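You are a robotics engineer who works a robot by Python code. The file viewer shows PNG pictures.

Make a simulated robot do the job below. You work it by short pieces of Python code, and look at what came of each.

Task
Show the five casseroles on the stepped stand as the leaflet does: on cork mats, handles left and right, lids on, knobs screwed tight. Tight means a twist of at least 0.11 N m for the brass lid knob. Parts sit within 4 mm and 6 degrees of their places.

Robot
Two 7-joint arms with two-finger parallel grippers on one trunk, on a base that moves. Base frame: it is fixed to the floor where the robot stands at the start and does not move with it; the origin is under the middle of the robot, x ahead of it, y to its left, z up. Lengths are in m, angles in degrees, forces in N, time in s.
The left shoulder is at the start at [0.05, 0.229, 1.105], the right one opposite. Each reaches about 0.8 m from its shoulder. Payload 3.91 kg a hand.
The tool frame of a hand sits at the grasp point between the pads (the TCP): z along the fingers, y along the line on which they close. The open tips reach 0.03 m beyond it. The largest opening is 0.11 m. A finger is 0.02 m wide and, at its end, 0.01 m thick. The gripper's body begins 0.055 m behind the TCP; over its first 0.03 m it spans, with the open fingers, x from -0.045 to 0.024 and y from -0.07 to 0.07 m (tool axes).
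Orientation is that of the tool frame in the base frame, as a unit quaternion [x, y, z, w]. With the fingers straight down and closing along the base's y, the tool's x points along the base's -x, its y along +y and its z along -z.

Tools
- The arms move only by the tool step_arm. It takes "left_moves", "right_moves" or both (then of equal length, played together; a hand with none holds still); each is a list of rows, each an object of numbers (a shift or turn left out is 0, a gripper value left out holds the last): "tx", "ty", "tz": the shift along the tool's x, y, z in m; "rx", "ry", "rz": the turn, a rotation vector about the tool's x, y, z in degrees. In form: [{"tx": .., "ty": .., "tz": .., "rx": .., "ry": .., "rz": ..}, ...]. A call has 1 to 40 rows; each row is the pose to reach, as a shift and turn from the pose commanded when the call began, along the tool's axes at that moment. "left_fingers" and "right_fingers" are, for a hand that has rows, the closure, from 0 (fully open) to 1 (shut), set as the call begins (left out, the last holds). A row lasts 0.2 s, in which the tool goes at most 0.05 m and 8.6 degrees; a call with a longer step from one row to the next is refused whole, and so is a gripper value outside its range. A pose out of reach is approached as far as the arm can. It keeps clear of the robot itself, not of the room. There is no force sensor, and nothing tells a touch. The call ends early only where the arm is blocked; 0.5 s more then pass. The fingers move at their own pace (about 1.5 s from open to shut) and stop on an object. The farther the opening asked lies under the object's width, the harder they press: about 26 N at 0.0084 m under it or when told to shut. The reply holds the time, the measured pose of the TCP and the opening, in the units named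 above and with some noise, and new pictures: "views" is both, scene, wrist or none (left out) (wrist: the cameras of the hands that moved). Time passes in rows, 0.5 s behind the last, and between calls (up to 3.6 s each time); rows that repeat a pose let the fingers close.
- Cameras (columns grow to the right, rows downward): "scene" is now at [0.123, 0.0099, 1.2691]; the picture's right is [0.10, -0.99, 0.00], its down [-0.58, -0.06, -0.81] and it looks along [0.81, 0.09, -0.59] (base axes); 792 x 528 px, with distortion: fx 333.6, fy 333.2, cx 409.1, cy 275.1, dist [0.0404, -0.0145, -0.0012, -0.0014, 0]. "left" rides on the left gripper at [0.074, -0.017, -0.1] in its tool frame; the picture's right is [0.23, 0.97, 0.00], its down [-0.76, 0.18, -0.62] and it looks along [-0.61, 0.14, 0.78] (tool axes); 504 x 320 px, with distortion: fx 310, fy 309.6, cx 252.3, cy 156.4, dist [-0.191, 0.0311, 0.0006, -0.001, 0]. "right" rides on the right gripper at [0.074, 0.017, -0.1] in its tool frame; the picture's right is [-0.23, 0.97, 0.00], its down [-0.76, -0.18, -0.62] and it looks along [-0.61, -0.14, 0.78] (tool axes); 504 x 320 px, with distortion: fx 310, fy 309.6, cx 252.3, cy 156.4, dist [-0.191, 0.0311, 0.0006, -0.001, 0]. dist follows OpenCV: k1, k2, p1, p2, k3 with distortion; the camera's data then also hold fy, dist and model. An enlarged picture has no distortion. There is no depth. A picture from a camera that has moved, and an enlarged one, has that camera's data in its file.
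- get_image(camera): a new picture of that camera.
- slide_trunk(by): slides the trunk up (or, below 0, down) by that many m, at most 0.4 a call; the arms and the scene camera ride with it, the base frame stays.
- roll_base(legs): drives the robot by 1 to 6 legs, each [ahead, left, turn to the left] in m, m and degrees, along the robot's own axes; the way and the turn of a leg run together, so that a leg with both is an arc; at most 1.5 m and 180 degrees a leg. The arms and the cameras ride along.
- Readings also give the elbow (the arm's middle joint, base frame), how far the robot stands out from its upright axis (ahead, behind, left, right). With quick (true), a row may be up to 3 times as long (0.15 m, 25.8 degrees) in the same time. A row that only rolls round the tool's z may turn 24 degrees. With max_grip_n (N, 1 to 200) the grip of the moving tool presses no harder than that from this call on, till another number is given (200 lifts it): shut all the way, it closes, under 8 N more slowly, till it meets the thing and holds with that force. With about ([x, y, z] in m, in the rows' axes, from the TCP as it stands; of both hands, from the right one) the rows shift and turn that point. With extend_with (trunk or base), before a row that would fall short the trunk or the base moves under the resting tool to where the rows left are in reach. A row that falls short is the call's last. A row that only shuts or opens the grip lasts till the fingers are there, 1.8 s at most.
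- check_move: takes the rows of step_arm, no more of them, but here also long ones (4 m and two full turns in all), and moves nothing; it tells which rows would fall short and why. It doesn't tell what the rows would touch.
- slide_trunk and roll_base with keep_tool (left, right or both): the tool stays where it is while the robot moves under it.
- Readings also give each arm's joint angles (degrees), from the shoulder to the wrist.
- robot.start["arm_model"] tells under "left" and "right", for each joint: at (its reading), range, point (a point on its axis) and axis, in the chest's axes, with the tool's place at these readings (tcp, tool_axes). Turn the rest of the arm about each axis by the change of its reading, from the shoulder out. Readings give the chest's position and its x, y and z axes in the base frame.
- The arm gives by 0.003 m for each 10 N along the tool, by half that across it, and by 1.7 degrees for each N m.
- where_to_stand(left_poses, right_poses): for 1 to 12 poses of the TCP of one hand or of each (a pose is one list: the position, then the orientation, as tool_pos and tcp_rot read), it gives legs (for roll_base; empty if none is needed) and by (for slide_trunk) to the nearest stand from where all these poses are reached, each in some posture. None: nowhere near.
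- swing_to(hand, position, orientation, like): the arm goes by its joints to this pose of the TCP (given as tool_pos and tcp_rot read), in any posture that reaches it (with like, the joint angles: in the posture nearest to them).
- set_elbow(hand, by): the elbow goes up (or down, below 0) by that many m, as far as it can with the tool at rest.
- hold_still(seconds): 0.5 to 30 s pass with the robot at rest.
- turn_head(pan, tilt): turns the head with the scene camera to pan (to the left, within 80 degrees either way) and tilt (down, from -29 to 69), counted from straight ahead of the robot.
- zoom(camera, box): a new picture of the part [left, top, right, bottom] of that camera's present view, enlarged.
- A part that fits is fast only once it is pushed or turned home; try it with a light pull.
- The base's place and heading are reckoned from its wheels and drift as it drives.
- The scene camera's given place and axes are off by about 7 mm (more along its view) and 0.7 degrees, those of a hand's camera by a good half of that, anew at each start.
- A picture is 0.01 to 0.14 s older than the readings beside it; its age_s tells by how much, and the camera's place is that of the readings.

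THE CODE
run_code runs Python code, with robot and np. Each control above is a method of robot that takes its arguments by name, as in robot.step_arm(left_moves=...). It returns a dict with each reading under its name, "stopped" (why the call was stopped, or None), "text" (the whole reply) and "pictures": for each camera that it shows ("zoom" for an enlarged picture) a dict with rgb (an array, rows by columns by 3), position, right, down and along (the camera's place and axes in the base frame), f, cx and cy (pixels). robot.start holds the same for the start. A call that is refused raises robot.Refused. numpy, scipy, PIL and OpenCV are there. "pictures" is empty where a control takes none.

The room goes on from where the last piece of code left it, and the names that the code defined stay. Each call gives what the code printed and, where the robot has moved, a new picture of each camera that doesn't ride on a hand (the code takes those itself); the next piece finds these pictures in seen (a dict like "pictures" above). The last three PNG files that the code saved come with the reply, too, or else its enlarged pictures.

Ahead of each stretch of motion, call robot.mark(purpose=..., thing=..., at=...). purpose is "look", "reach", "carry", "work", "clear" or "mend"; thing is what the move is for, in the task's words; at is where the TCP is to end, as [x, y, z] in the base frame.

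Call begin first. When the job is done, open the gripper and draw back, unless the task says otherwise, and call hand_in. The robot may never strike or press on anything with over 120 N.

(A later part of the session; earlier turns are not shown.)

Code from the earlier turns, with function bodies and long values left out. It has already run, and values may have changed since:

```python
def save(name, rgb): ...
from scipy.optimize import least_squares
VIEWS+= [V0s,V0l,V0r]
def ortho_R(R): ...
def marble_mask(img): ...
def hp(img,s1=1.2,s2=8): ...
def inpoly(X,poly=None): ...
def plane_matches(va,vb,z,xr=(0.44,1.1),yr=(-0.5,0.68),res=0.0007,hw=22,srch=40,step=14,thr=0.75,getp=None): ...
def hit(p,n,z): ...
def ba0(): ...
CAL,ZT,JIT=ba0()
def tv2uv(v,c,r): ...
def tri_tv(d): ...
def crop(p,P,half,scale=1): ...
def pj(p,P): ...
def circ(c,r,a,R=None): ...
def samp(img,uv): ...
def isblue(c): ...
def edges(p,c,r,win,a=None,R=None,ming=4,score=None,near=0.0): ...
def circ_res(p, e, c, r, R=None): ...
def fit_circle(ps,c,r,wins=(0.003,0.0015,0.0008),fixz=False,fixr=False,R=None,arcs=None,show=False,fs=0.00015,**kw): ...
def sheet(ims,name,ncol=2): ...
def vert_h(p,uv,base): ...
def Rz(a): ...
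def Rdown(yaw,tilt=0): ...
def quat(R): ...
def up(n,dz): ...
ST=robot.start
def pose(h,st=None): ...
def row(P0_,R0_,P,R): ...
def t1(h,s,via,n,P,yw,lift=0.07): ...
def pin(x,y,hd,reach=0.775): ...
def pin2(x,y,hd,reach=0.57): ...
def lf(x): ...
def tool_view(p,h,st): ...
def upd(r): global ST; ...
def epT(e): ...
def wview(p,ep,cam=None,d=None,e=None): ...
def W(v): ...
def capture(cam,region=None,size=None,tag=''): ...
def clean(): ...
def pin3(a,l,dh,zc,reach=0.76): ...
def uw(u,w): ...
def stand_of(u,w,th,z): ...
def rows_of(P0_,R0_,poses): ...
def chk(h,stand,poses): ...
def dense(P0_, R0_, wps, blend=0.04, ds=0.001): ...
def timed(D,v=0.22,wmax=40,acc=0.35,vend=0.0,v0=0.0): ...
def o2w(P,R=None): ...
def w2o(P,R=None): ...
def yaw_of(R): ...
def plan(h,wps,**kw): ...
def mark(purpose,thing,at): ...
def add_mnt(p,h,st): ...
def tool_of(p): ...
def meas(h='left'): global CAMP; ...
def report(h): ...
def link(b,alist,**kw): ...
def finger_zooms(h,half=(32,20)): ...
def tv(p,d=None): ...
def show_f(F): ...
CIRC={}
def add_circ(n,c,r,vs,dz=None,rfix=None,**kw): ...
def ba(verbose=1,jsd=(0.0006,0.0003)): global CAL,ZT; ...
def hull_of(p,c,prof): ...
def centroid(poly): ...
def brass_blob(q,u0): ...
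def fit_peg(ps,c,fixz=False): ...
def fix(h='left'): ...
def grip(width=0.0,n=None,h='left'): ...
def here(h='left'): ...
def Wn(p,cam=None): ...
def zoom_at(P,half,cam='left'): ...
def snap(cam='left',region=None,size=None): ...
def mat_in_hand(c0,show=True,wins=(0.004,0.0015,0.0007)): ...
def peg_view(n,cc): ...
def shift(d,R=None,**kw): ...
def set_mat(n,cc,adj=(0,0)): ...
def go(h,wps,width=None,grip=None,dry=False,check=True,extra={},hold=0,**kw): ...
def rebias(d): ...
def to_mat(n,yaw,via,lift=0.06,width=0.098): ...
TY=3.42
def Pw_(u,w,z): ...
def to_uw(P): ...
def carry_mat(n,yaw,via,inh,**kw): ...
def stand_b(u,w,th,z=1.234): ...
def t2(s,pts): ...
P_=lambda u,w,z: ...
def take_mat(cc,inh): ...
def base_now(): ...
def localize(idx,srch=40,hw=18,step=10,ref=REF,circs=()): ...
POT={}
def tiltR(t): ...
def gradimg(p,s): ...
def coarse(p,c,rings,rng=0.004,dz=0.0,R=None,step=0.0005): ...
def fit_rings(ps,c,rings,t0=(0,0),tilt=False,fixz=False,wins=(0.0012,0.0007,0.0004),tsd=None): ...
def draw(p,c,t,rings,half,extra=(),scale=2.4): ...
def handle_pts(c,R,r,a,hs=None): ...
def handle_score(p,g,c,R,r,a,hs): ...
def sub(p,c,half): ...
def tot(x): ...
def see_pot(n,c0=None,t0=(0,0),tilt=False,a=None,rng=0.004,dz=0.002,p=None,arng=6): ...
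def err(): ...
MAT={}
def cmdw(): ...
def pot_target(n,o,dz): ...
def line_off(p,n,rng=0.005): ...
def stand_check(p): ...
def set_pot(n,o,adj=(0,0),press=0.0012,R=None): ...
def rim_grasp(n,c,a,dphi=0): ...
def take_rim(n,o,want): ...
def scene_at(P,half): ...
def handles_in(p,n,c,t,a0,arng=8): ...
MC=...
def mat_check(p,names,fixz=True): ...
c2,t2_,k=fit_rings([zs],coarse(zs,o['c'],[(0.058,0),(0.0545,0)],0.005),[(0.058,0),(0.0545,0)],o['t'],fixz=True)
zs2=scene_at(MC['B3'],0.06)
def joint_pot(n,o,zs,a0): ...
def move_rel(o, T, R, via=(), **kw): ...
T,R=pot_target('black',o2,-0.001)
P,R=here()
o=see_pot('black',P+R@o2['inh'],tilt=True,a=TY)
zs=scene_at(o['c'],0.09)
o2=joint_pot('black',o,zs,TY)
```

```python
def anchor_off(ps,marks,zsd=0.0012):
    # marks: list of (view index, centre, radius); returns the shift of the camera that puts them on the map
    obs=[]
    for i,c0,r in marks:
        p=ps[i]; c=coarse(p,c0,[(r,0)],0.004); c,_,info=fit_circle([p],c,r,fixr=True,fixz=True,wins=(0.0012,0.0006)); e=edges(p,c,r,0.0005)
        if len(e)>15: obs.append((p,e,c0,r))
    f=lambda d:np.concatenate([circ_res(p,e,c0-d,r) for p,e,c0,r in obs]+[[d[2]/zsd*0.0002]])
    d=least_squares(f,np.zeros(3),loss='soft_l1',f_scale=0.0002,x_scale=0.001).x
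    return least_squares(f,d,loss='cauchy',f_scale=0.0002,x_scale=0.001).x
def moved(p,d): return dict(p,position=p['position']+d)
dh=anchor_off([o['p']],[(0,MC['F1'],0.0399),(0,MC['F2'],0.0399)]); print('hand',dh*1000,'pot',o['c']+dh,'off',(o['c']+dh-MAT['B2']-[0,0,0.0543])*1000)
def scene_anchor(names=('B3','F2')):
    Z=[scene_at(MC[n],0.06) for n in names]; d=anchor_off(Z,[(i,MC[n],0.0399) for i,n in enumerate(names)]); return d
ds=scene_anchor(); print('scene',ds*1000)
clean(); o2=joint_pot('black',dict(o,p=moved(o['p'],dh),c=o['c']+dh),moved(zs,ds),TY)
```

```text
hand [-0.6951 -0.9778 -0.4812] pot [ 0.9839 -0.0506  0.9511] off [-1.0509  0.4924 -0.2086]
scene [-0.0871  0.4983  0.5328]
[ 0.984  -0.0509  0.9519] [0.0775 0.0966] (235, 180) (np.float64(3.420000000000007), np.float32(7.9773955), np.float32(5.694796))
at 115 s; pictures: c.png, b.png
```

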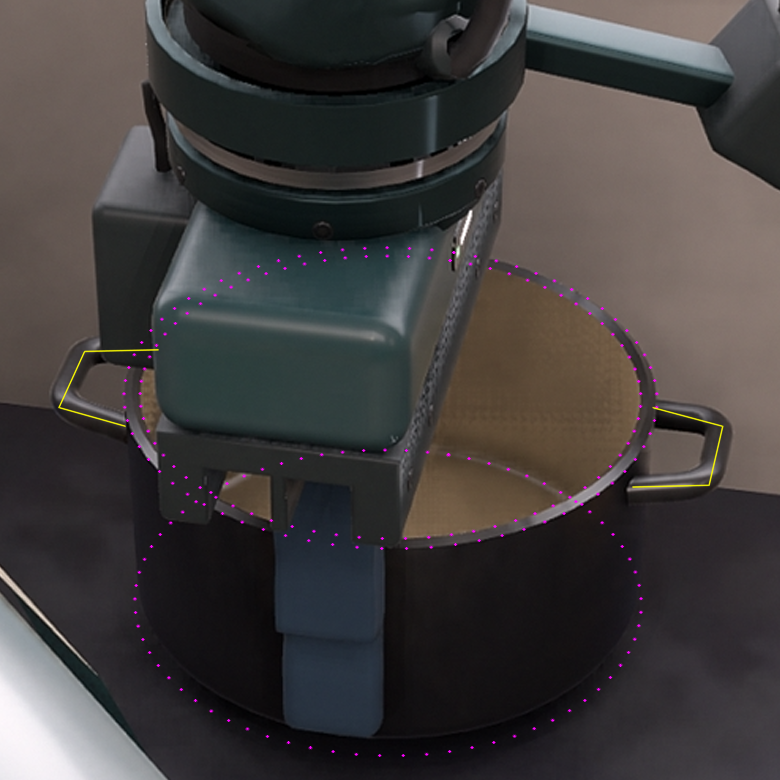

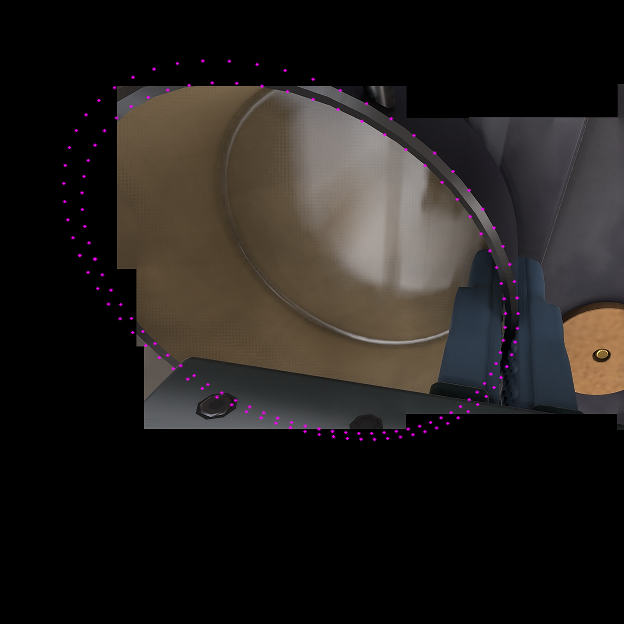

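```python
POT['black'].update(c=np.array([0.984,-0.0508,MAT['B2'][2]+0.0543]),a=TY)
Tg,Rg,want=rim_grasp('cream',POT['cream']['c'],POT['cream']['a'])
P,R=cmdw(); mark('reach','cream casserole',Tg)
go('left',[(P+[0,0,0.08],R,0.03),(Pw_(0.25,0.1,1.0),Rdown(103),0.1),(Tg+[0,0,0.075],Rg)],width=0.04,hold=2)
o=see_pot('cream')
```

```text
t 119.2 world [0.6329 0.231  0.9158] yaw 113.54 meas-cmd mm [-1.3 -0.4 -0.2] deg [-0.14 -0.06  0.13] w 0.0406 
   q [62.3, 139.2, -118.7, 104.7, -75.1, 40.6, -69.7] elbow [0.4363, 0.2055, 1.3289] chest z 1.2335 
cream [0.6798 0.2513 0.8486] tilt [0. 0.] handles 28.6 (2.7/1.9) (170, 156) in tool mm [ -0.1 -51.1  67.2]
at 119 s; pictures: scene, a.png, b.png
```

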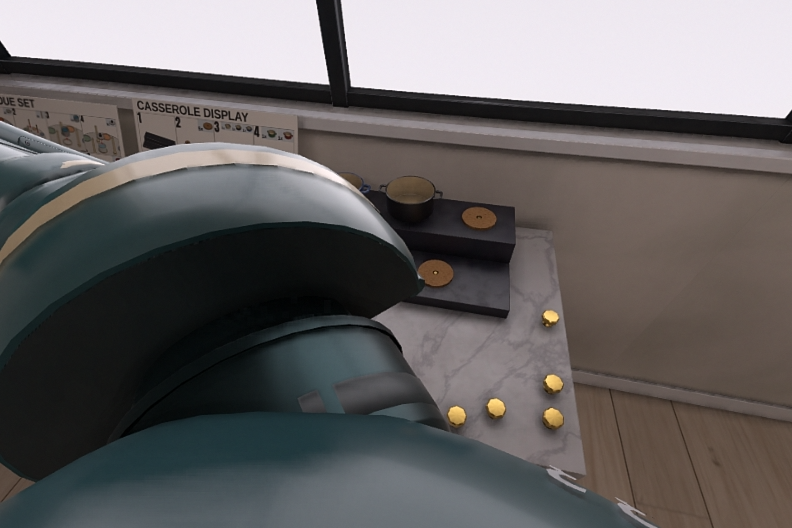

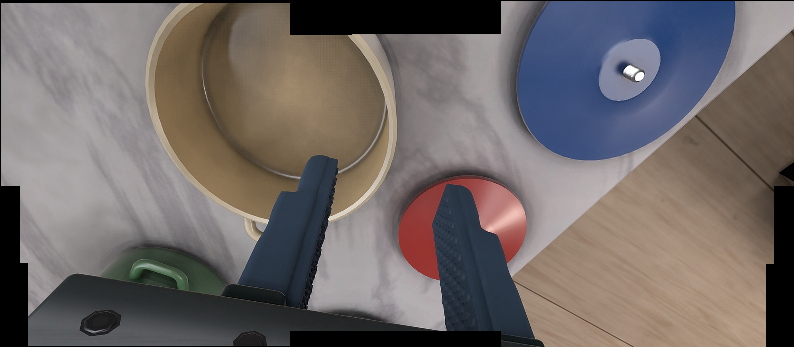

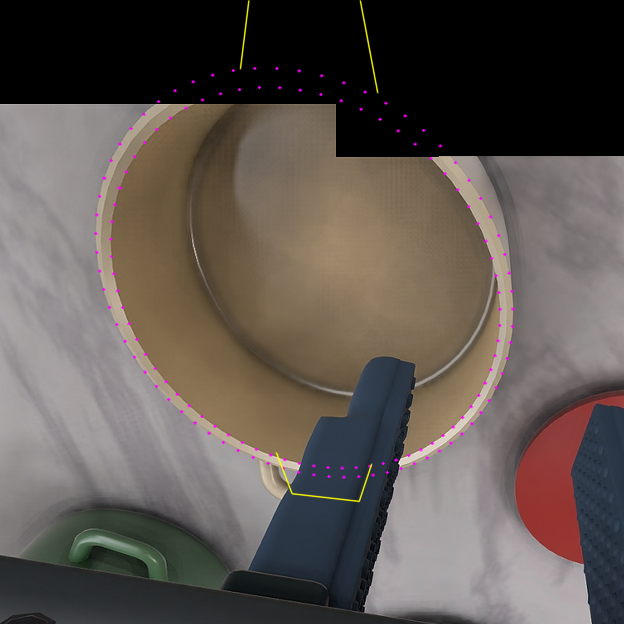

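```python
def take_rim(n,o,want):
    shift(o['R']@(o['inh']-[want[0],want[1],0.026]),v=0.09,acc=0.25)
    o=see_pot(n); assert np.abs((o['inh']-want)[:2]).max()<0.005 and o['k'][1]>110 and err()[2]<0.003
    shift(o['R']@(o['inh']-want),v=0.08,acc=0.25)
    grip(0.0,200)
    return see_pot(n,tilt=True)
want=want+[0,0.0006,0]
o=take_rim('cream',o,want)
assert 0.002<ST['left_gripper_width']<0.006
o['a']=POT['cream']['a']; o['t']=np.zeros(2); o['R']=Rg
T,R=pot_target('cream',o,0.014); print(T,yaw_of(R))
P,R0_=cmdw(); mark('carry','cream casserole',T-[0,0,0.014])
go('left',[(P+[0,0,0.095],R0_,0.05),(Pw_(0.25,-0.243,0.975),R,0.09),(T+[0,0,0.018],R,0.018),(T,R)],v=0.2,acc=0.25)
P,R=here(); o=see_pot('cream',P+R@o['inh'],tilt=True,a=TY,dz=0.004)
zs=scene_at(o['c'],0.085); dh=anchor_off([o['p']],[(0,MC['F2'],0.0399)]); ds=scene_anchor(('F2',)); print(dh*1000,ds*1000); stand_check(o['p'])
o2=joint_pot('cream',dict(o,p=moved(o['p'],dh),c=o['c']+dh,P=o['P']+dh),moved(zs,ds),TY)
```

```text
t 121.2 world [0.6338 0.2323 0.8749] yaw 113.64 meas-cmd mm [-0.8  0.8  0. ] deg [-0.12 -0.02  0.23] w 0.0406 
   q [62.2, 132.1, -125.9, 100.9, -73.0, 32.4, -69.8] elbow [0.4678, 0.2049, 1.3132] chest z 1.234 
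cream [0.6806 0.252  0.8491] tilt [0. 0.] handles 27.6 (2.8/2.3) (184, 171) in tool mm [  0.7 -50.8  25.7]
t 122.3 world [0.6352 0.2319 0.8419] yaw 113.59 meas-cmd mm [0.3 1.  0.8] deg [-0.19  0.01  0.19] w 0.0406 
   q [66.2, 127.4, -132.7, 97.2, -73.0, 28.3, -69.2] elbow [0.4898, 0.2072, 1.2918] chest z 1.234 
t 123.6 world [0.6352 0.2323 0.842 ] yaw 113.40 meas-cmd mm [0.2 1.4 0.9] deg [ 0.14 -0.93 -0.  ] w 0.0034 
   q [65.8, 127.6, -132.6, 97.7, -73.8, 27.2, -68.6] elbow [0.4859, 0.2095, 1.294] chest z 1.234 
cream [0.6812 0.2526 0.8497] tilt [-0.39  0.74] handles 22.2 (1.0/0.7) (151, 140) in tool mm [ -0.3 -50.4  -6.9]
[ 0.9446 -0.2193  0.9541] 93.42
t 128.8 world [ 0.9459 -0.2193  0.9525] yaw 93.66 meas-cmd mm [ 1.3  0.1 -1.7] deg [-0.02  0.54  0.24] w 0.0034 
   q [59.6, 58.1, -57.1, 64.1, -106.3, 89.2, -41.0] elbow [0.7241, -0.017, 1.1561] chest z 1.2359 
cream [ 0.9979 -0.2148  0.9552] tilt [0.66 0.6 ] handles 0.8 (1.1/0.6) (135, 117) in tool mm [ -1.1 -52.1  -3.2]
[-0.686  -0.3887  0.2459] [0.3423 0.6442 0.0739]
{'bf': (0.3, 3.3, 72), 'ff': (1.0, 12.3, 108), 'fr': (-1.9, 15.0, 42)}
[ 0.9955 -0.2163  0.9593] [-0.0224  2.7767] (330, 286) (np.float64(3.6200000000000063), np.float32(13.057232), np.float32(8.135808))
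at 129 s; pictures: scene, a.png, c.png, b.png
```

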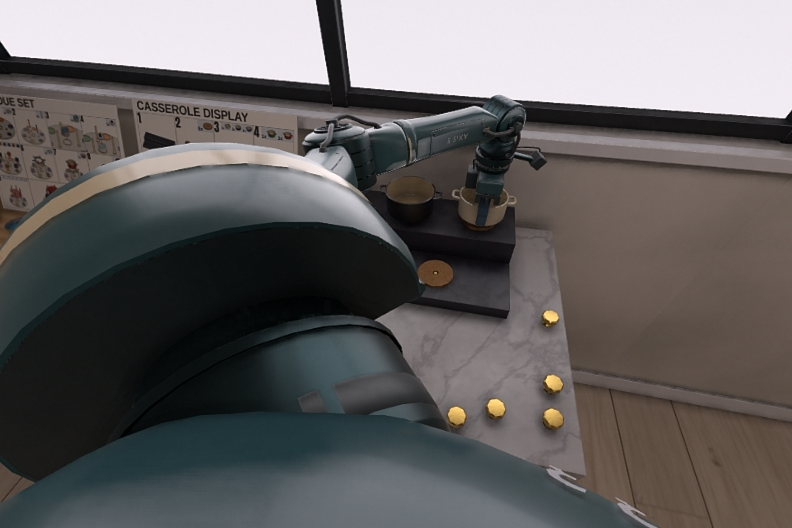

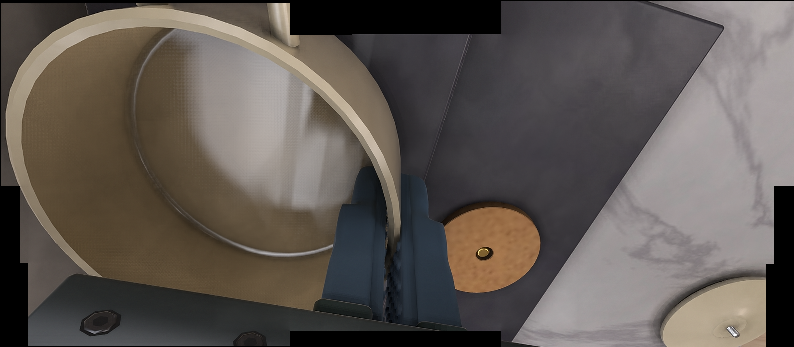

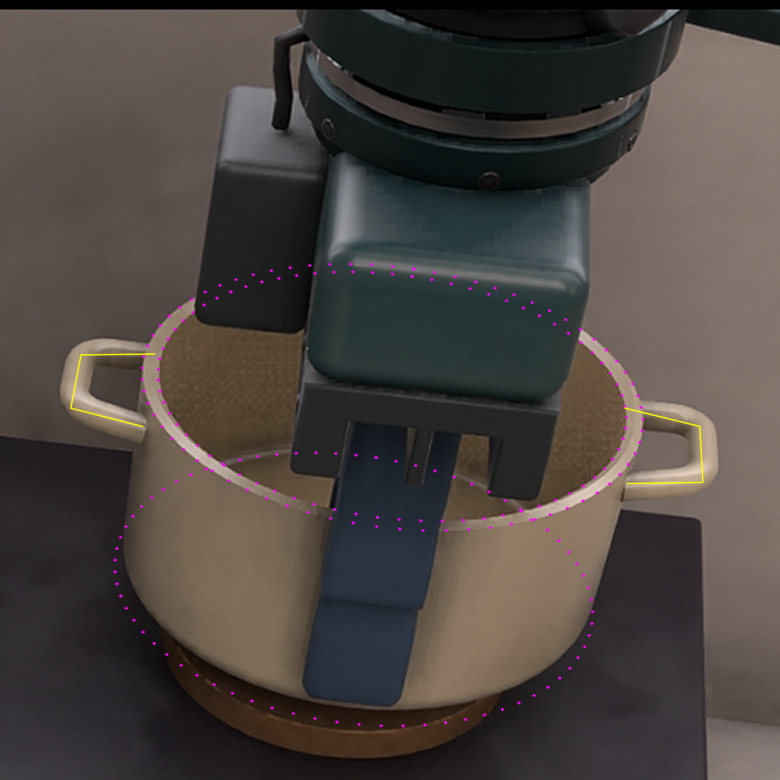

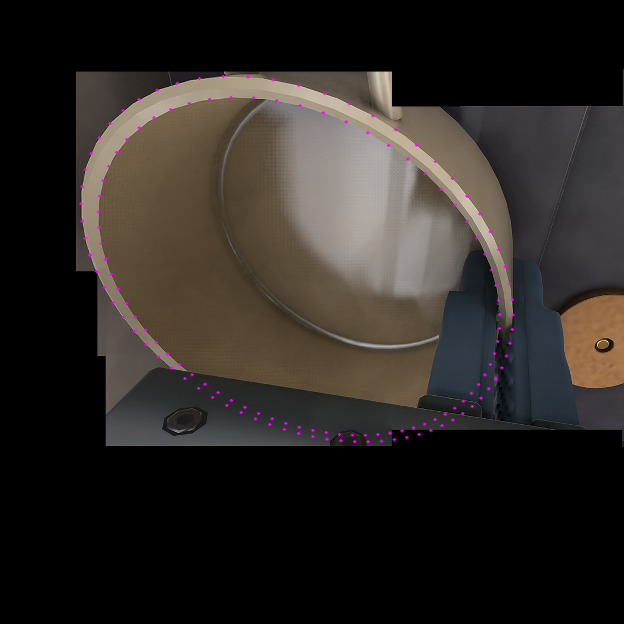

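```python
T,R=pot_target('cream',o2,-0.001)
move_rel(o2,T,R,via=[(T+[0,0,0.005],R,0.004)],v=0.03,acc=0.1)
P,R=here(); o=see_pot('cream',P+R@o2['inh'],tilt=True,a=TY,dz=0.0)
zs=scene_at(o['c'],0.085); dh=anchor_off([o['p']],[(0,MC['F2'],0.0399)]); ds=scene_anchor(('F2',)); print(dh*1000,ds*1000)
o3=joint_pot('cream',dict(o,p=moved(o['p'],dh),c=MAT['B3']+[0,0,0.05],P=o['P']+dh),moved(zs,ds),TY); print((o3['c']-MAT['B3']-[0,0,0.05])*1000)
```

```text
t 130.1 world [ 0.9444 -0.2189  0.9389] yaw 93.28 meas-cmd mm [0.1 0.  0.5] deg [-0.01 -0.28  0.07] w 0.0034 
   q [56.8, 59.8, -57.6, 68.0, -108.1, 84.6, -38.7] elbow [0.7216, -0.0047, 1.1512] chest z 1.2359 
cream [ 0.9944 -0.2157  0.9482] tilt [ 0.02 -1.15] handles 1.6 (0.9/0.6) (158, 148) in tool mm [ -0.3 -50.5  -6.6]
[-1.0226  0.5962  0.5637] [ 0.5002  0.5376 -0.0782]
[ 0.9934 -0.215   0.9486] [ 0.0812 -1.3191] (314, 240) (np.float64(3.220000000000007), np.float32(14.706898), np.float32(8.600975))
[-1.4532  0.9947  1.524 ]
at 130 s; pictures: scene, a.png, c.png, b.png
```

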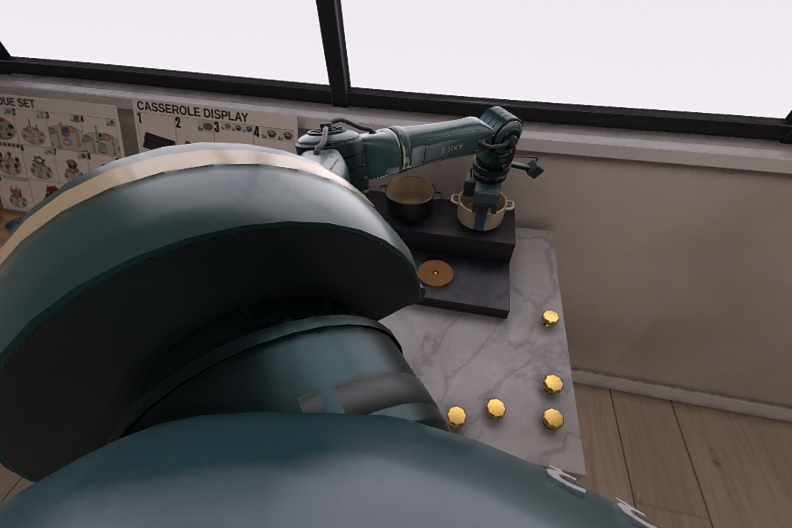

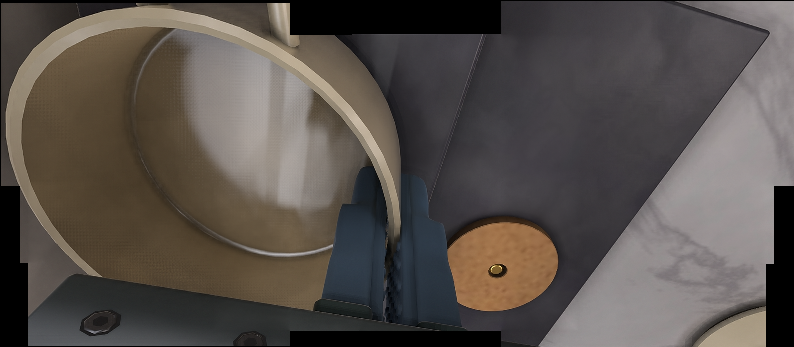

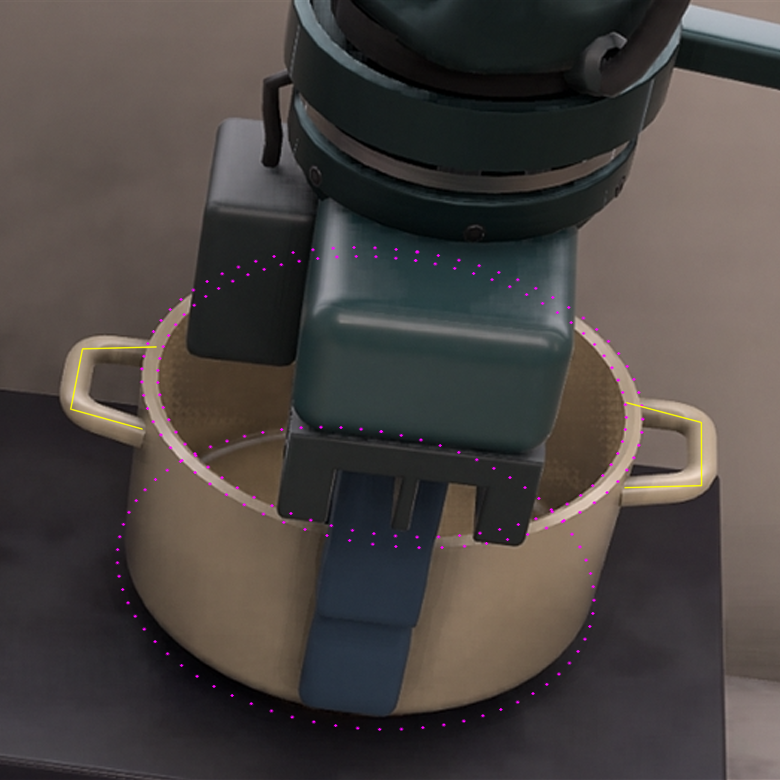

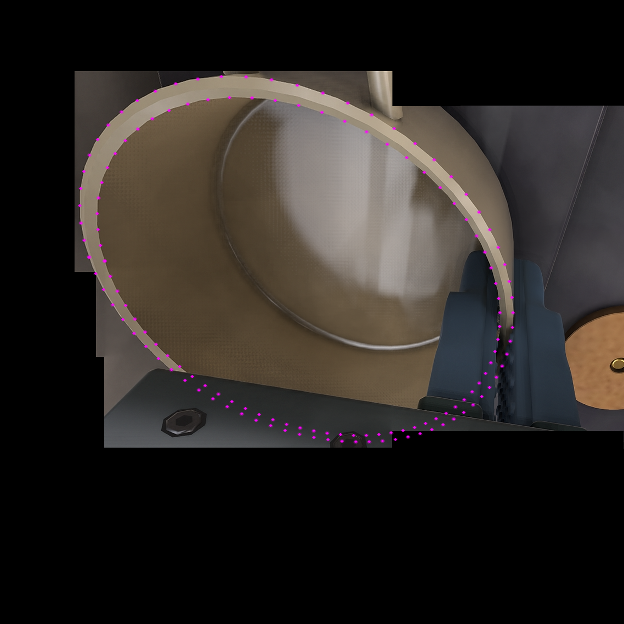

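```python
POT['cream'].update(c=MAT['B3']+[-0.0003,0.001,0.05],a=TY)
def out_grasp(n,c,yaw,tilt=0,tip=0.014):
    O=POT[n]; R=Rdown(yaw,tilt); mid=c-[0,0,(O['H']-tip)/2]     # middle of the pads' contact on the pot's axis
    T=mid-R@[0,0.0005,0.03-(O['H']-tip)/2]
    return T,R,R.T@(c-T)
Tg,Rg,want=out_grasp('red',POT['red']['c'],37.5); print(want)
P,R=cmdw(); mark('reach','red casserole',Tg)
go('left',[(P+[0,0,0.075],R,0.03),(Pw_(0.27,-0.08,0.99),Rdown(62),0.1),(Tg+[0,0,0.08],Rg,0.03),(Tg+[0,0,0.04],Rg)],width=0.102,hold=2)
o=see_pot('red')
zs=scene_at(POT['cream']['c'],0.085); ds=scene_anchor(('F2',)); zs=moved(zs,ds); rg=[(0.054,0),(0.0505,0)]
c,t,k=fit_rings([zs],coarse(zs,POT['cream']['c'],rg,0.005),rg,fixz=True); print('cream off peg',(c-MAT['B3'])[:2]*1000,k,handles_in(zs,'cream',c,t,TY))
```

```text
[-0.      0.0005  0.005 ]
t 135.3 world [0.6958 0.081  0.8821] yaw 37.51 meas-cmd mm [-0.8 -0.8 -0.9] deg [-0.03 -0.01  0.01] w 0.1017 
   q [43.0, 118.2, -101.5, 116.3, -93.4, 32.7, -101.0] elbow [0.5606, 0.1773, 1.3256] chest z 1.2338 
red [0.6962 0.0819 0.8372] tilt [0. 0.] handles -12.6 (13.1/8.3) (238, 231) in tool mm [-0.8  0.5 44.8]
cream off peg [0.4052 0.8137] (240, 235) (np.float64(3.220000000000007), np.float32(14.499539), np.float32(7.6987863))
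at 135 s; pictures: scene, a.png, b.png
```

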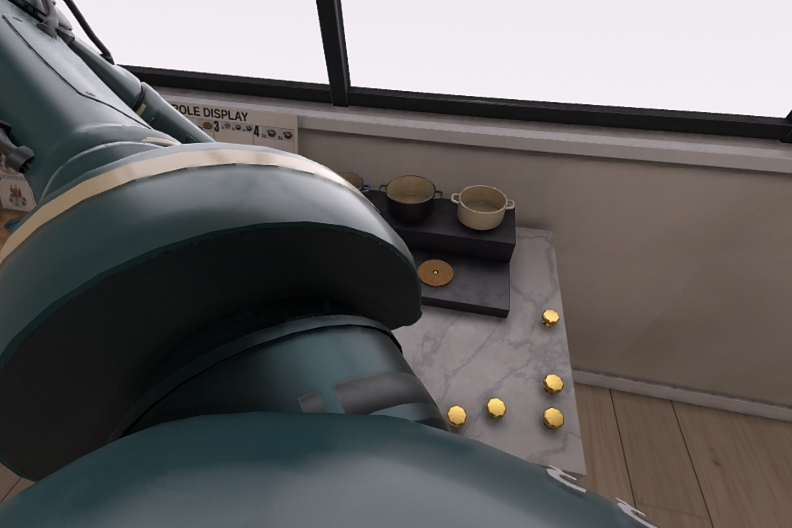

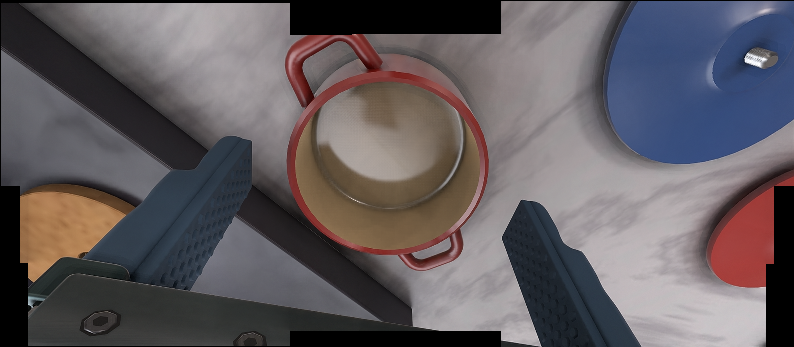

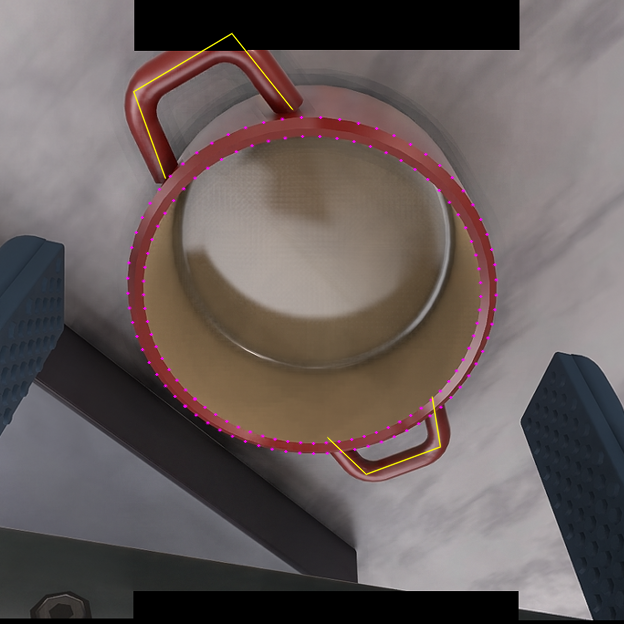

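```python
POT['cream']['c']=np.r_[c[:2],MAT['B3'][2]+0.05]
shift(o['R']@(o['inh']-[0,0.0005,0.025]),v=0.08,acc=0.25)
o=see_pot('red'); assert np.abs(o['inh'][:2]).max()<0.005 and o['k'][1]>150 and err()[2]<0.003
shift(o['R']@(o['inh']-want),v=0.08,acc=0.25)
grip(0.0,200); o=see_pot('red'); assert 0.079<ST['left_gripper_width']<0.086
T,R=pot_target('red',o,0.006); print(T,yaw_of(R))
P,R0_=cmdw(); mark('carry','red casserole',T-[0,0,0.006])
go('left',[(P+[0,0,0.066],R0_,0.035),(T+[0,0,0.022],R,0.022),(T,R)],v=0.18,acc=0.3)
P,R=here(); o=see_pot('red',P+R@o['inh'],tilt=True,a=TY); stand_check(o['p'])
```

```text
t 136.3 world [0.6974 0.0824 0.863 ] yaw 37.65 meas-cmd mm [ 0.1  0.1 -0.1] deg [0.02 0.03 0.15] w 0.1017 
   q [43.8, 115.2, -104.2, 114.1, -95.5, 30.9, -99.2] elbow [0.5689, 0.1738, 1.3114] chest z 1.2326 
red [0.697  0.0824 0.8376] tilt [0. 0.] handles -12.6 (13.6/8.9) (238, 227) in tool mm [ 0.4  0.3 25.4]
t 137.2 world [0.6973 0.0828 0.8424] yaw 37.59 meas-cmd mm [ 0.1  0.8 -0.3] deg [0.   0.08 0.09] w 0.1017 
   q [43.2, 111.4, -106.4, 111.6, -97.7, 28.1, -96.5] elbow [0.5887, 0.1702, 1.2961] chest z 1.2325 
t 138.4 world [0.6974 0.0829 0.8426] yaw 37.60 meas-cmd mm [ 0.2  0.9 -0.1] deg [0.06 0.09 0.1 ] w 0.0838 
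   q [43.2, 111.5, -106.3, 111.6, -97.8, 28.1, -96.4] elbow [0.5887, 0.1702, 1.2961] chest z 1.2325 
red [0.6968 0.0831 0.8383] tilt [0. 0.] handles -12.4 (12.8/8.7) (239, 225) in tool mm [0.3 0.6 4.3]
[0.8406 0.0256 0.8863] 53.46689089287236
t 140.8 world [0.841  0.0257 0.8859] yaw 53.46 meas-cmd mm [ 0.4  0.1 -0.4] deg [-0.15  0.09 -0.01] w 0.0838 
   q [45.4, 99.4, -83.2, 91.5, -82.7, 52.8, -92.8] elbow [0.6303, 0.1472, 1.2528] chest z 1.2327 
red [0.8404 0.0258 0.8816] tilt [-0.18  0.11] handles 3.2 (11.4/8.6) (238, 222) in tool mm [0.3 0.6 4.3]
{'bf': (2.0, 4.9, 39), 'ff': (0.6, 9.9, 77)}
at 141 s; pictures: scene, a.png, b.png
```

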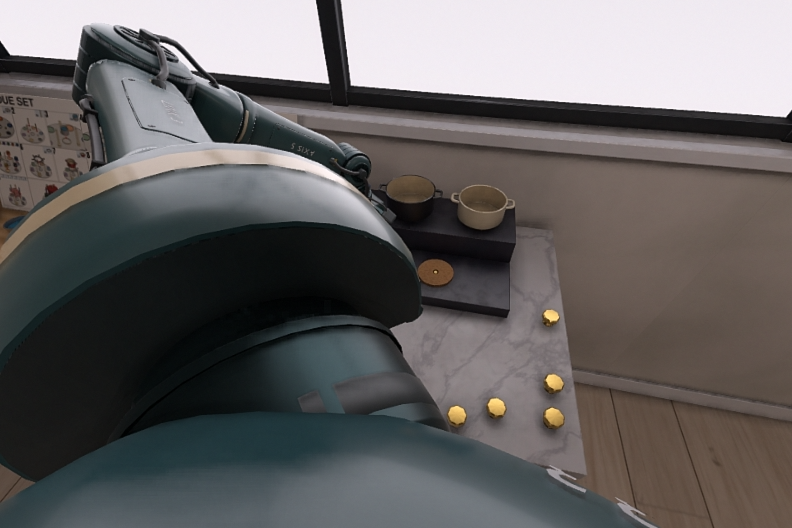

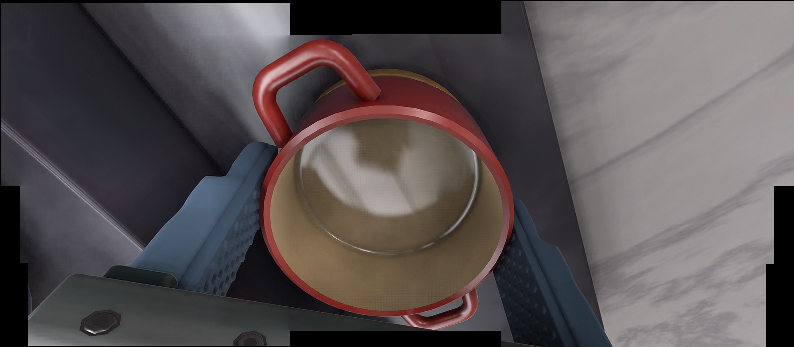

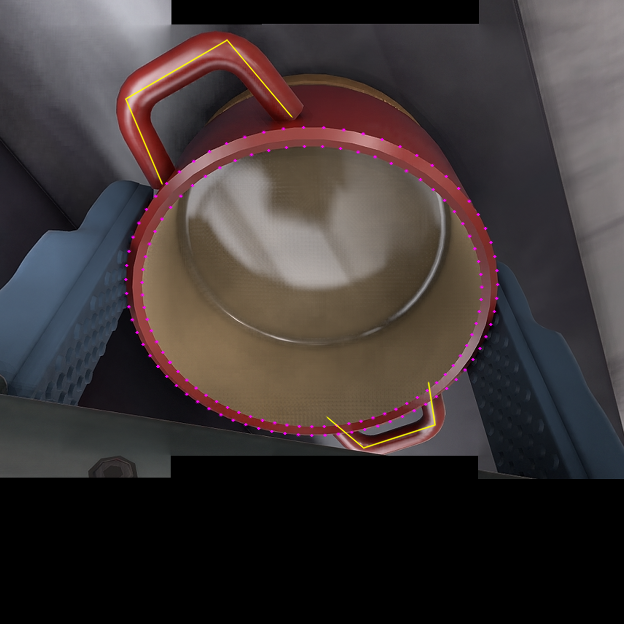

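```python
o=set_pot('red',o,adj=(0.0002,0),press=0.0006)
POT['red'].update(c=MAT['F1']+[0,0,0.039],a=TY)
P,R=cmdw()
for yw,tl in ((72,-15),(80,-18),(72,-20)):
    Tg,Rg,want=out_grasp('green',POT['green']['c'],yw,tl); print(Tg,want)
    go('left',[(P+[0,0,0.055],R,0.025),(Pw_(0.25,0.2,0.94),Rdown(62,-7),0.1),(Tg+[0,0,0.075],Rg,0.03),(Tg,Rg)],dry=True)
```

```text
t 141.6 world [0.8406 0.0256 0.8819] yaw 53.34 meas-cmd mm [0.1 0.1 1.8] deg [-0.09  0.14 -0.12] w 0.0838 
   q [45.0, 98.8, -83.7, 91.1, -82.7, 51.9, -92.7] elbow [0.6332, 0.1481, 1.2553] chest z 1.2327 
red [0.84   0.0257 0.8776] tilt [-0.12  0.15] handles 3.0 (11.2/8.3) (238, 221) in tool mm [0.3 0.5 4.3]
[0.6891 0.4373 0.8427] [-0.0038  0.0005  0.0015]
17 rows every row is in reach
[0.6895 0.4365 0.8424] [-0.0045  0.0005  0.0017]
17 rows every row is in reach
[0.6887 0.4361 0.8422] [-0.005   0.0005  0.0019]
17 rows every row is in reach
at 142 s; pictures: scene, a.png, b.png
```

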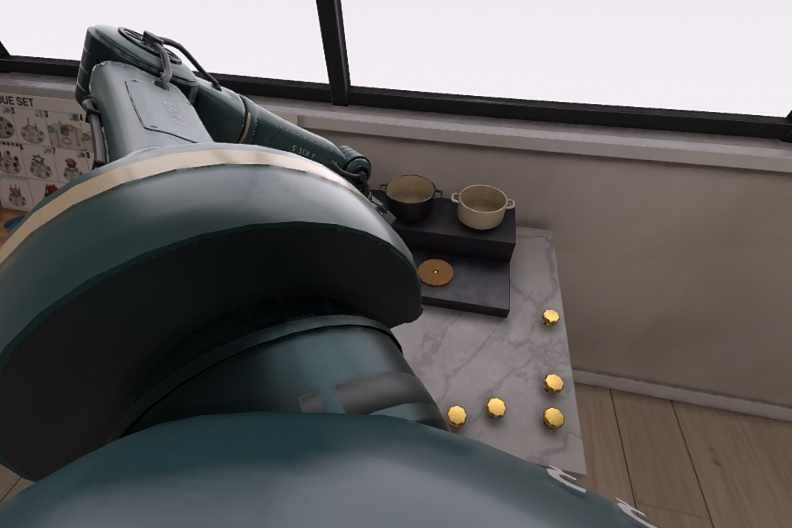

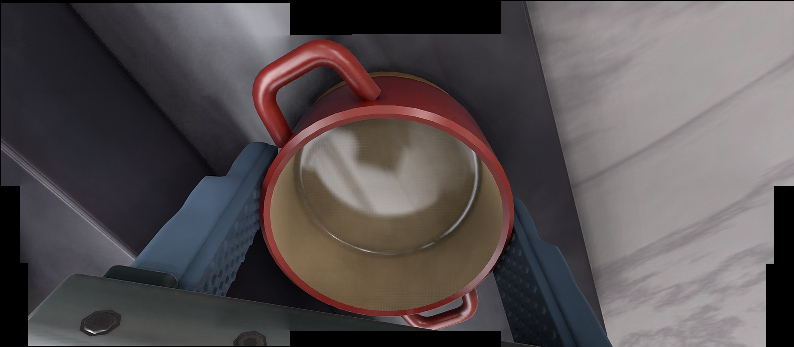

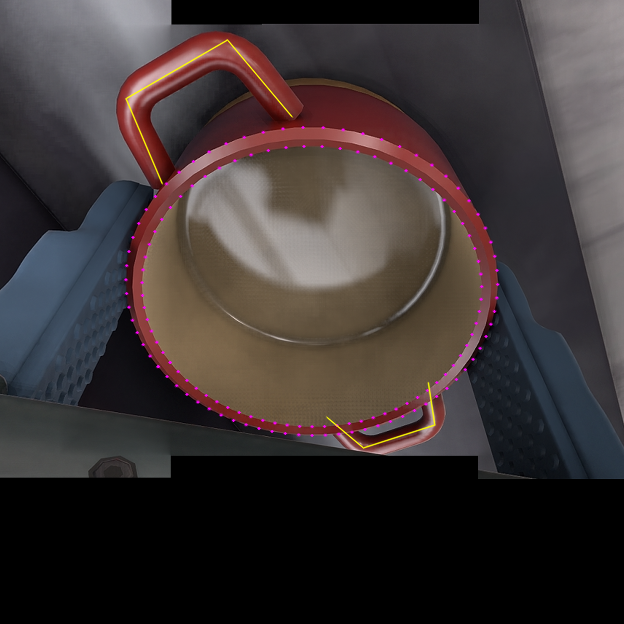

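```python
Rg=Rdown(72,-15); want=np.array([-0.002,0.0005,0.002]); Tg=POT['green']['c']-Rg@want
P,R=cmdw(); mark('reach','green casserole',Tg)
go('left',[(P+[0,0,0.055],R,0.025),(Pw_(0.25,0.2,0.94),Rdown(62,-7),0.1),(Tg+[0,0,0.07],Rg,0.03),(Tg+[0,0,0.026],Rg)],width=0.108,hold=2)
o=see_pot('green')
```

```text
t 146.1 world [0.69   0.4381 0.8701] yaw 71.99 meas-cmd mm [ 0.5 -0.8  0.5] deg [ 0.15 -0.01 -0.  ] w 0.1079 
   q [93.3, 124.7, -138.3, 48.6, -68.4, 43.6, -142.5] elbow [0.4916, 0.2095, 1.2122] chest z 1.2352 
green [0.6904 0.4409 0.8433] tilt [0. 0.] handles 9.1 (8.4/5.7) (236, 227) in tool mm [ 4.3  0.5 26.6]
at 146 s; pictures: scene, a.png, b.png
```

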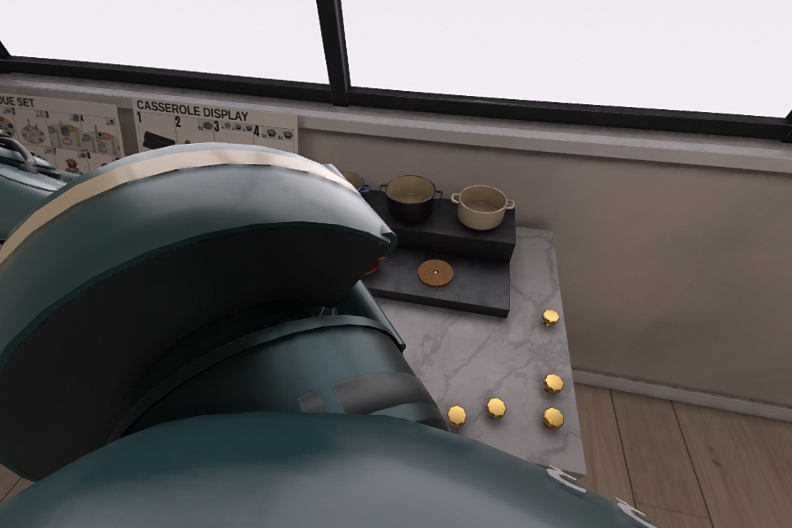

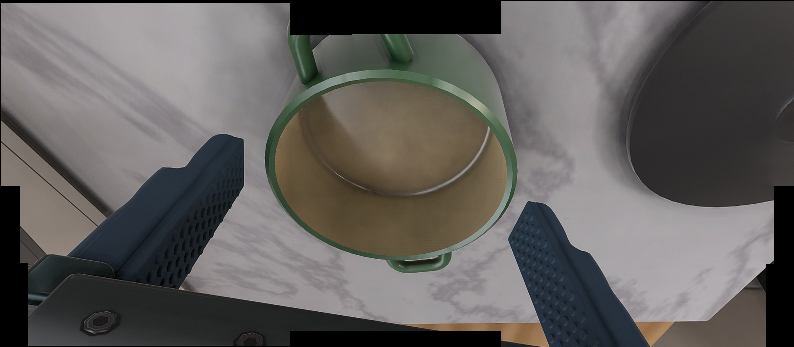

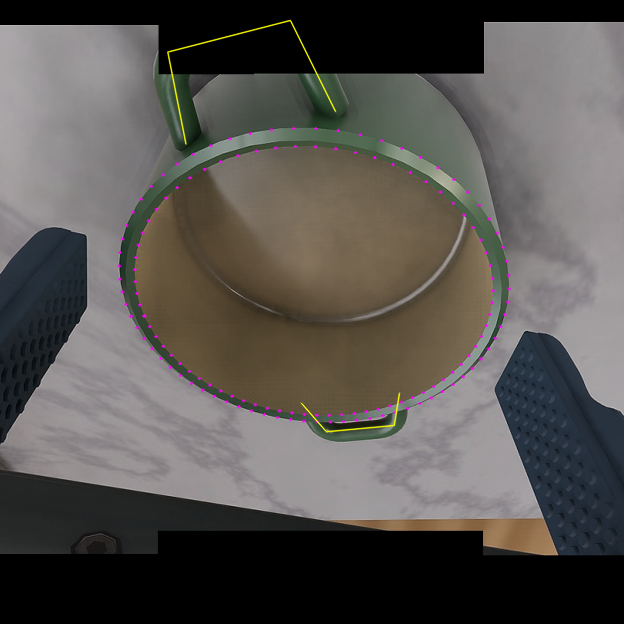

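```python
shift(o['R']@(o['inh']-want),v=0.08,acc=0.25)
grip(0.0,200); o=see_pot('green',tilt=True); assert 0.087<ST['left_gripper_width']<0.094
o['t']=np.zeros(2)
T,R=pot_target('green',o,0.007); print(T,yaw_of(R))
P,R0_=cmdw(); mark('carry','green casserole',T-[0,0,0.007])
go('left',[(P+[0,0,0.06],R0_,0.04),(Pw_(0.2,-0.14,0.908),R,0.09),(T+[0,0,0.02],R,0.02),(T,R)],v=0.2,acc=0.3)
P,R=here(); o=see_pot('green',P+R@o['inh'],tilt=True,a=TY); stand_check(o['p'])
```

```text
t 147.2 world [0.6902 0.4385 0.8446] yaw 72.15 meas-cmd mm [ 0.6 -0.6  0.3] deg [ 0.16 -0.02  0.15] w 0.1079 
   q [103.7, 126.3, -138.8, 44.2, -77.3, 45.9, -142.8] elbow [0.491, 0.2085, 1.1786] chest z 1.2333 
t 148.4 world [0.6901 0.4386 0.8443] yaw 72.15 meas-cmd mm [ 0.5 -0.5  0.1] deg [ 0.18 -0.02  0.15] w 0.0899 
   q [103.7, 126.3, -138.9, 44.1, -77.2, 45.9, -142.8] elbow [0.491, 0.2085, 1.1786] chest z 1.2333 
green [0.6904 0.4413 0.8422] tilt [0.18 0.05] handles 9.1 (9.3/6.9) (233, 217) in tool mm [-2.   0.5  2.7]
[ 0.8495 -0.1468  0.8891] 66.51493407524035
t 153.5 world [ 0.8488 -0.1469  0.8886] yaw 66.64 meas-cmd mm [-0.6 -0.1 -0.5] deg [-0.31 -0.09  0.06] w 0.0899 
   q [76.5, 74.2, -103.3, 95.5, -108.0, 74.8, -42.3] elbow [0.7052, 0.0543, 1.205] chest z 1.2333 
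green [ 0.8494 -0.1443  0.8864] tilt [-0.14 -0.04] handles 3.6 (12.5/10.7) (235, 214) in tool mm [-1.9  0.5  2.8]
{'bf': (0.7, 4.6, 55), 'bb': (-0.9, 1.7, 6), 'ff': (-0.9, 4.5, 110)}
at 153 s; pictures: scene, a.png, b.png
```

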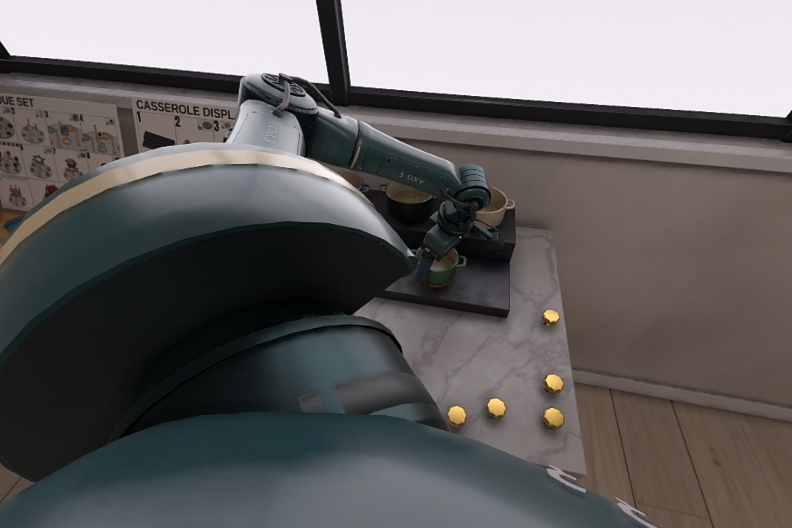

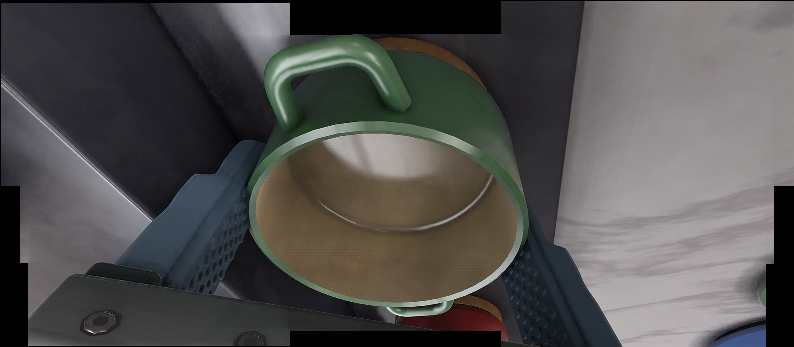

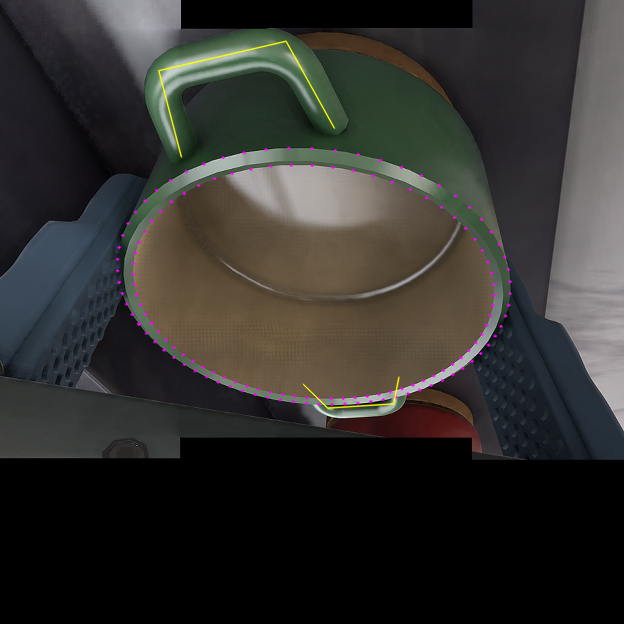

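```python
o=set_pot('green',o,adj=(-0.001,0),press=0.0006); stand_check(o['p'])
POT['green'].update(c=MAT['F2']+[0,0,0.043],a=TY)
ims=[]
for n,vs in [('Lgreen',[0,1,4,11]),('Lcream',[0,1,2,4]),('Lblue',[0,1,2,4]),('Lred',[0,1,4]),('Lblack',[0,1,3])]:
    ps=[W(VIEWS[i]) for i in vs]; c=CIRC[n]['c']
    cb,rb,info=fit_circle(ps,c+[0,0,0.008],0.0135,wins=(0.002,0.001,0.0005),ming=2); print(n,(cb-c)*1000,rb,info,'boss z over table',cb[2]-ZT)
    cs,rs,info=fit_circle(ps,cb+[0,0,0.0105],0.0022,wins=(0.0008,0.0005,0.0003)); print('   stud top',(cs-cb)*1000,rs,info)
    if n in('Lgreen','Lcream'):
        ims+=[draw(p_,cb,(0,0),[(rb,0),(0.003,0),(0.003,cs[2]-cb[2]-0.0007),(rs,cs[2]-cb[2])],0.018,scale=1.2) for p_ in ps]
sheet(ims,'c.png',4)
```

```text
t 154.3 world [ 0.848  -0.1463  0.8826] yaw 66.60 meas-cmd mm [-1.1  0.4  0.5] deg [ 0.06 -0.16  0.05] w 0.0899 
   q [75.8, 73.5, -103.6, 94.8, -108.4, 74.3, -41.9] elbow [0.7056, 0.0492, 1.2018] chest z 1.2334 
green [ 0.8486 -0.1437  0.8804] tilt [ 0.17 -0.06] handles 3.4 (11.6/10.6) (235, 211) in tool mm [-1.9  0.5  2.8]
{'bf': (0.3, 3.4, 52), 'ff': (-1.0, 4.7, 107)}
Lgreen [ 0.01   -0.0173  8.5032] 0.013972159585557366 [(120, 120), (119, 70), (118, 77), (95, 93)] boss z over table 0.01896425611677388
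   stud top [-0.0209  0.0108  9.9339] 0.0019313938910951159 [(120, 120), (120, 120), (120, 120), (101, 90)]
Lcream [ 0.0112 -0.0213  8.4666] 0.013944389433004476 [(120, 120), (119, 80), (120, 120), (119, 109)] boss z over table 0.01897394415483855
   stud top [-0.041   0.017   9.9736] 0.0018688870429185622 [(109, 99), (120, 120), (120, 120), (120, 120)]
Lblue [-0.0348 -0.0296  8.6042] 0.013993492068169574 [(119, 111), (120, 68), (115, 113), (119, 75)] boss z over table 0.01908756460700134
   stud top [-0.0355  0.0095 10.0385] 0.001944478063536484 [(120, 120), (120, 120), (120, 120), (120, 120)]
Lred [ 0.0088 -0.013   8.5107] 0.013988077995897331 [(115, 111), (119, 81), (115, 102)] boss z over table 0.01902750412550447
   stud top [-0.073  -0.0459 10.1414] 0.0019283801485470463 [(120, 120), (120, 120), (120, 120)]
Lblack [0.1296 0.1632 8.3885] 0.013988040955002787 [(120, 115), (120, 95), (119, 114)] boss z over table 0.01902682388978949
   stud top [-0.081  -0.0973 10.1271] 0.0019187041814890165 [(120, 120), (109, 88), (120, 120)]
at 154 s; pictures: scene, a.png, b.png, c.png
```

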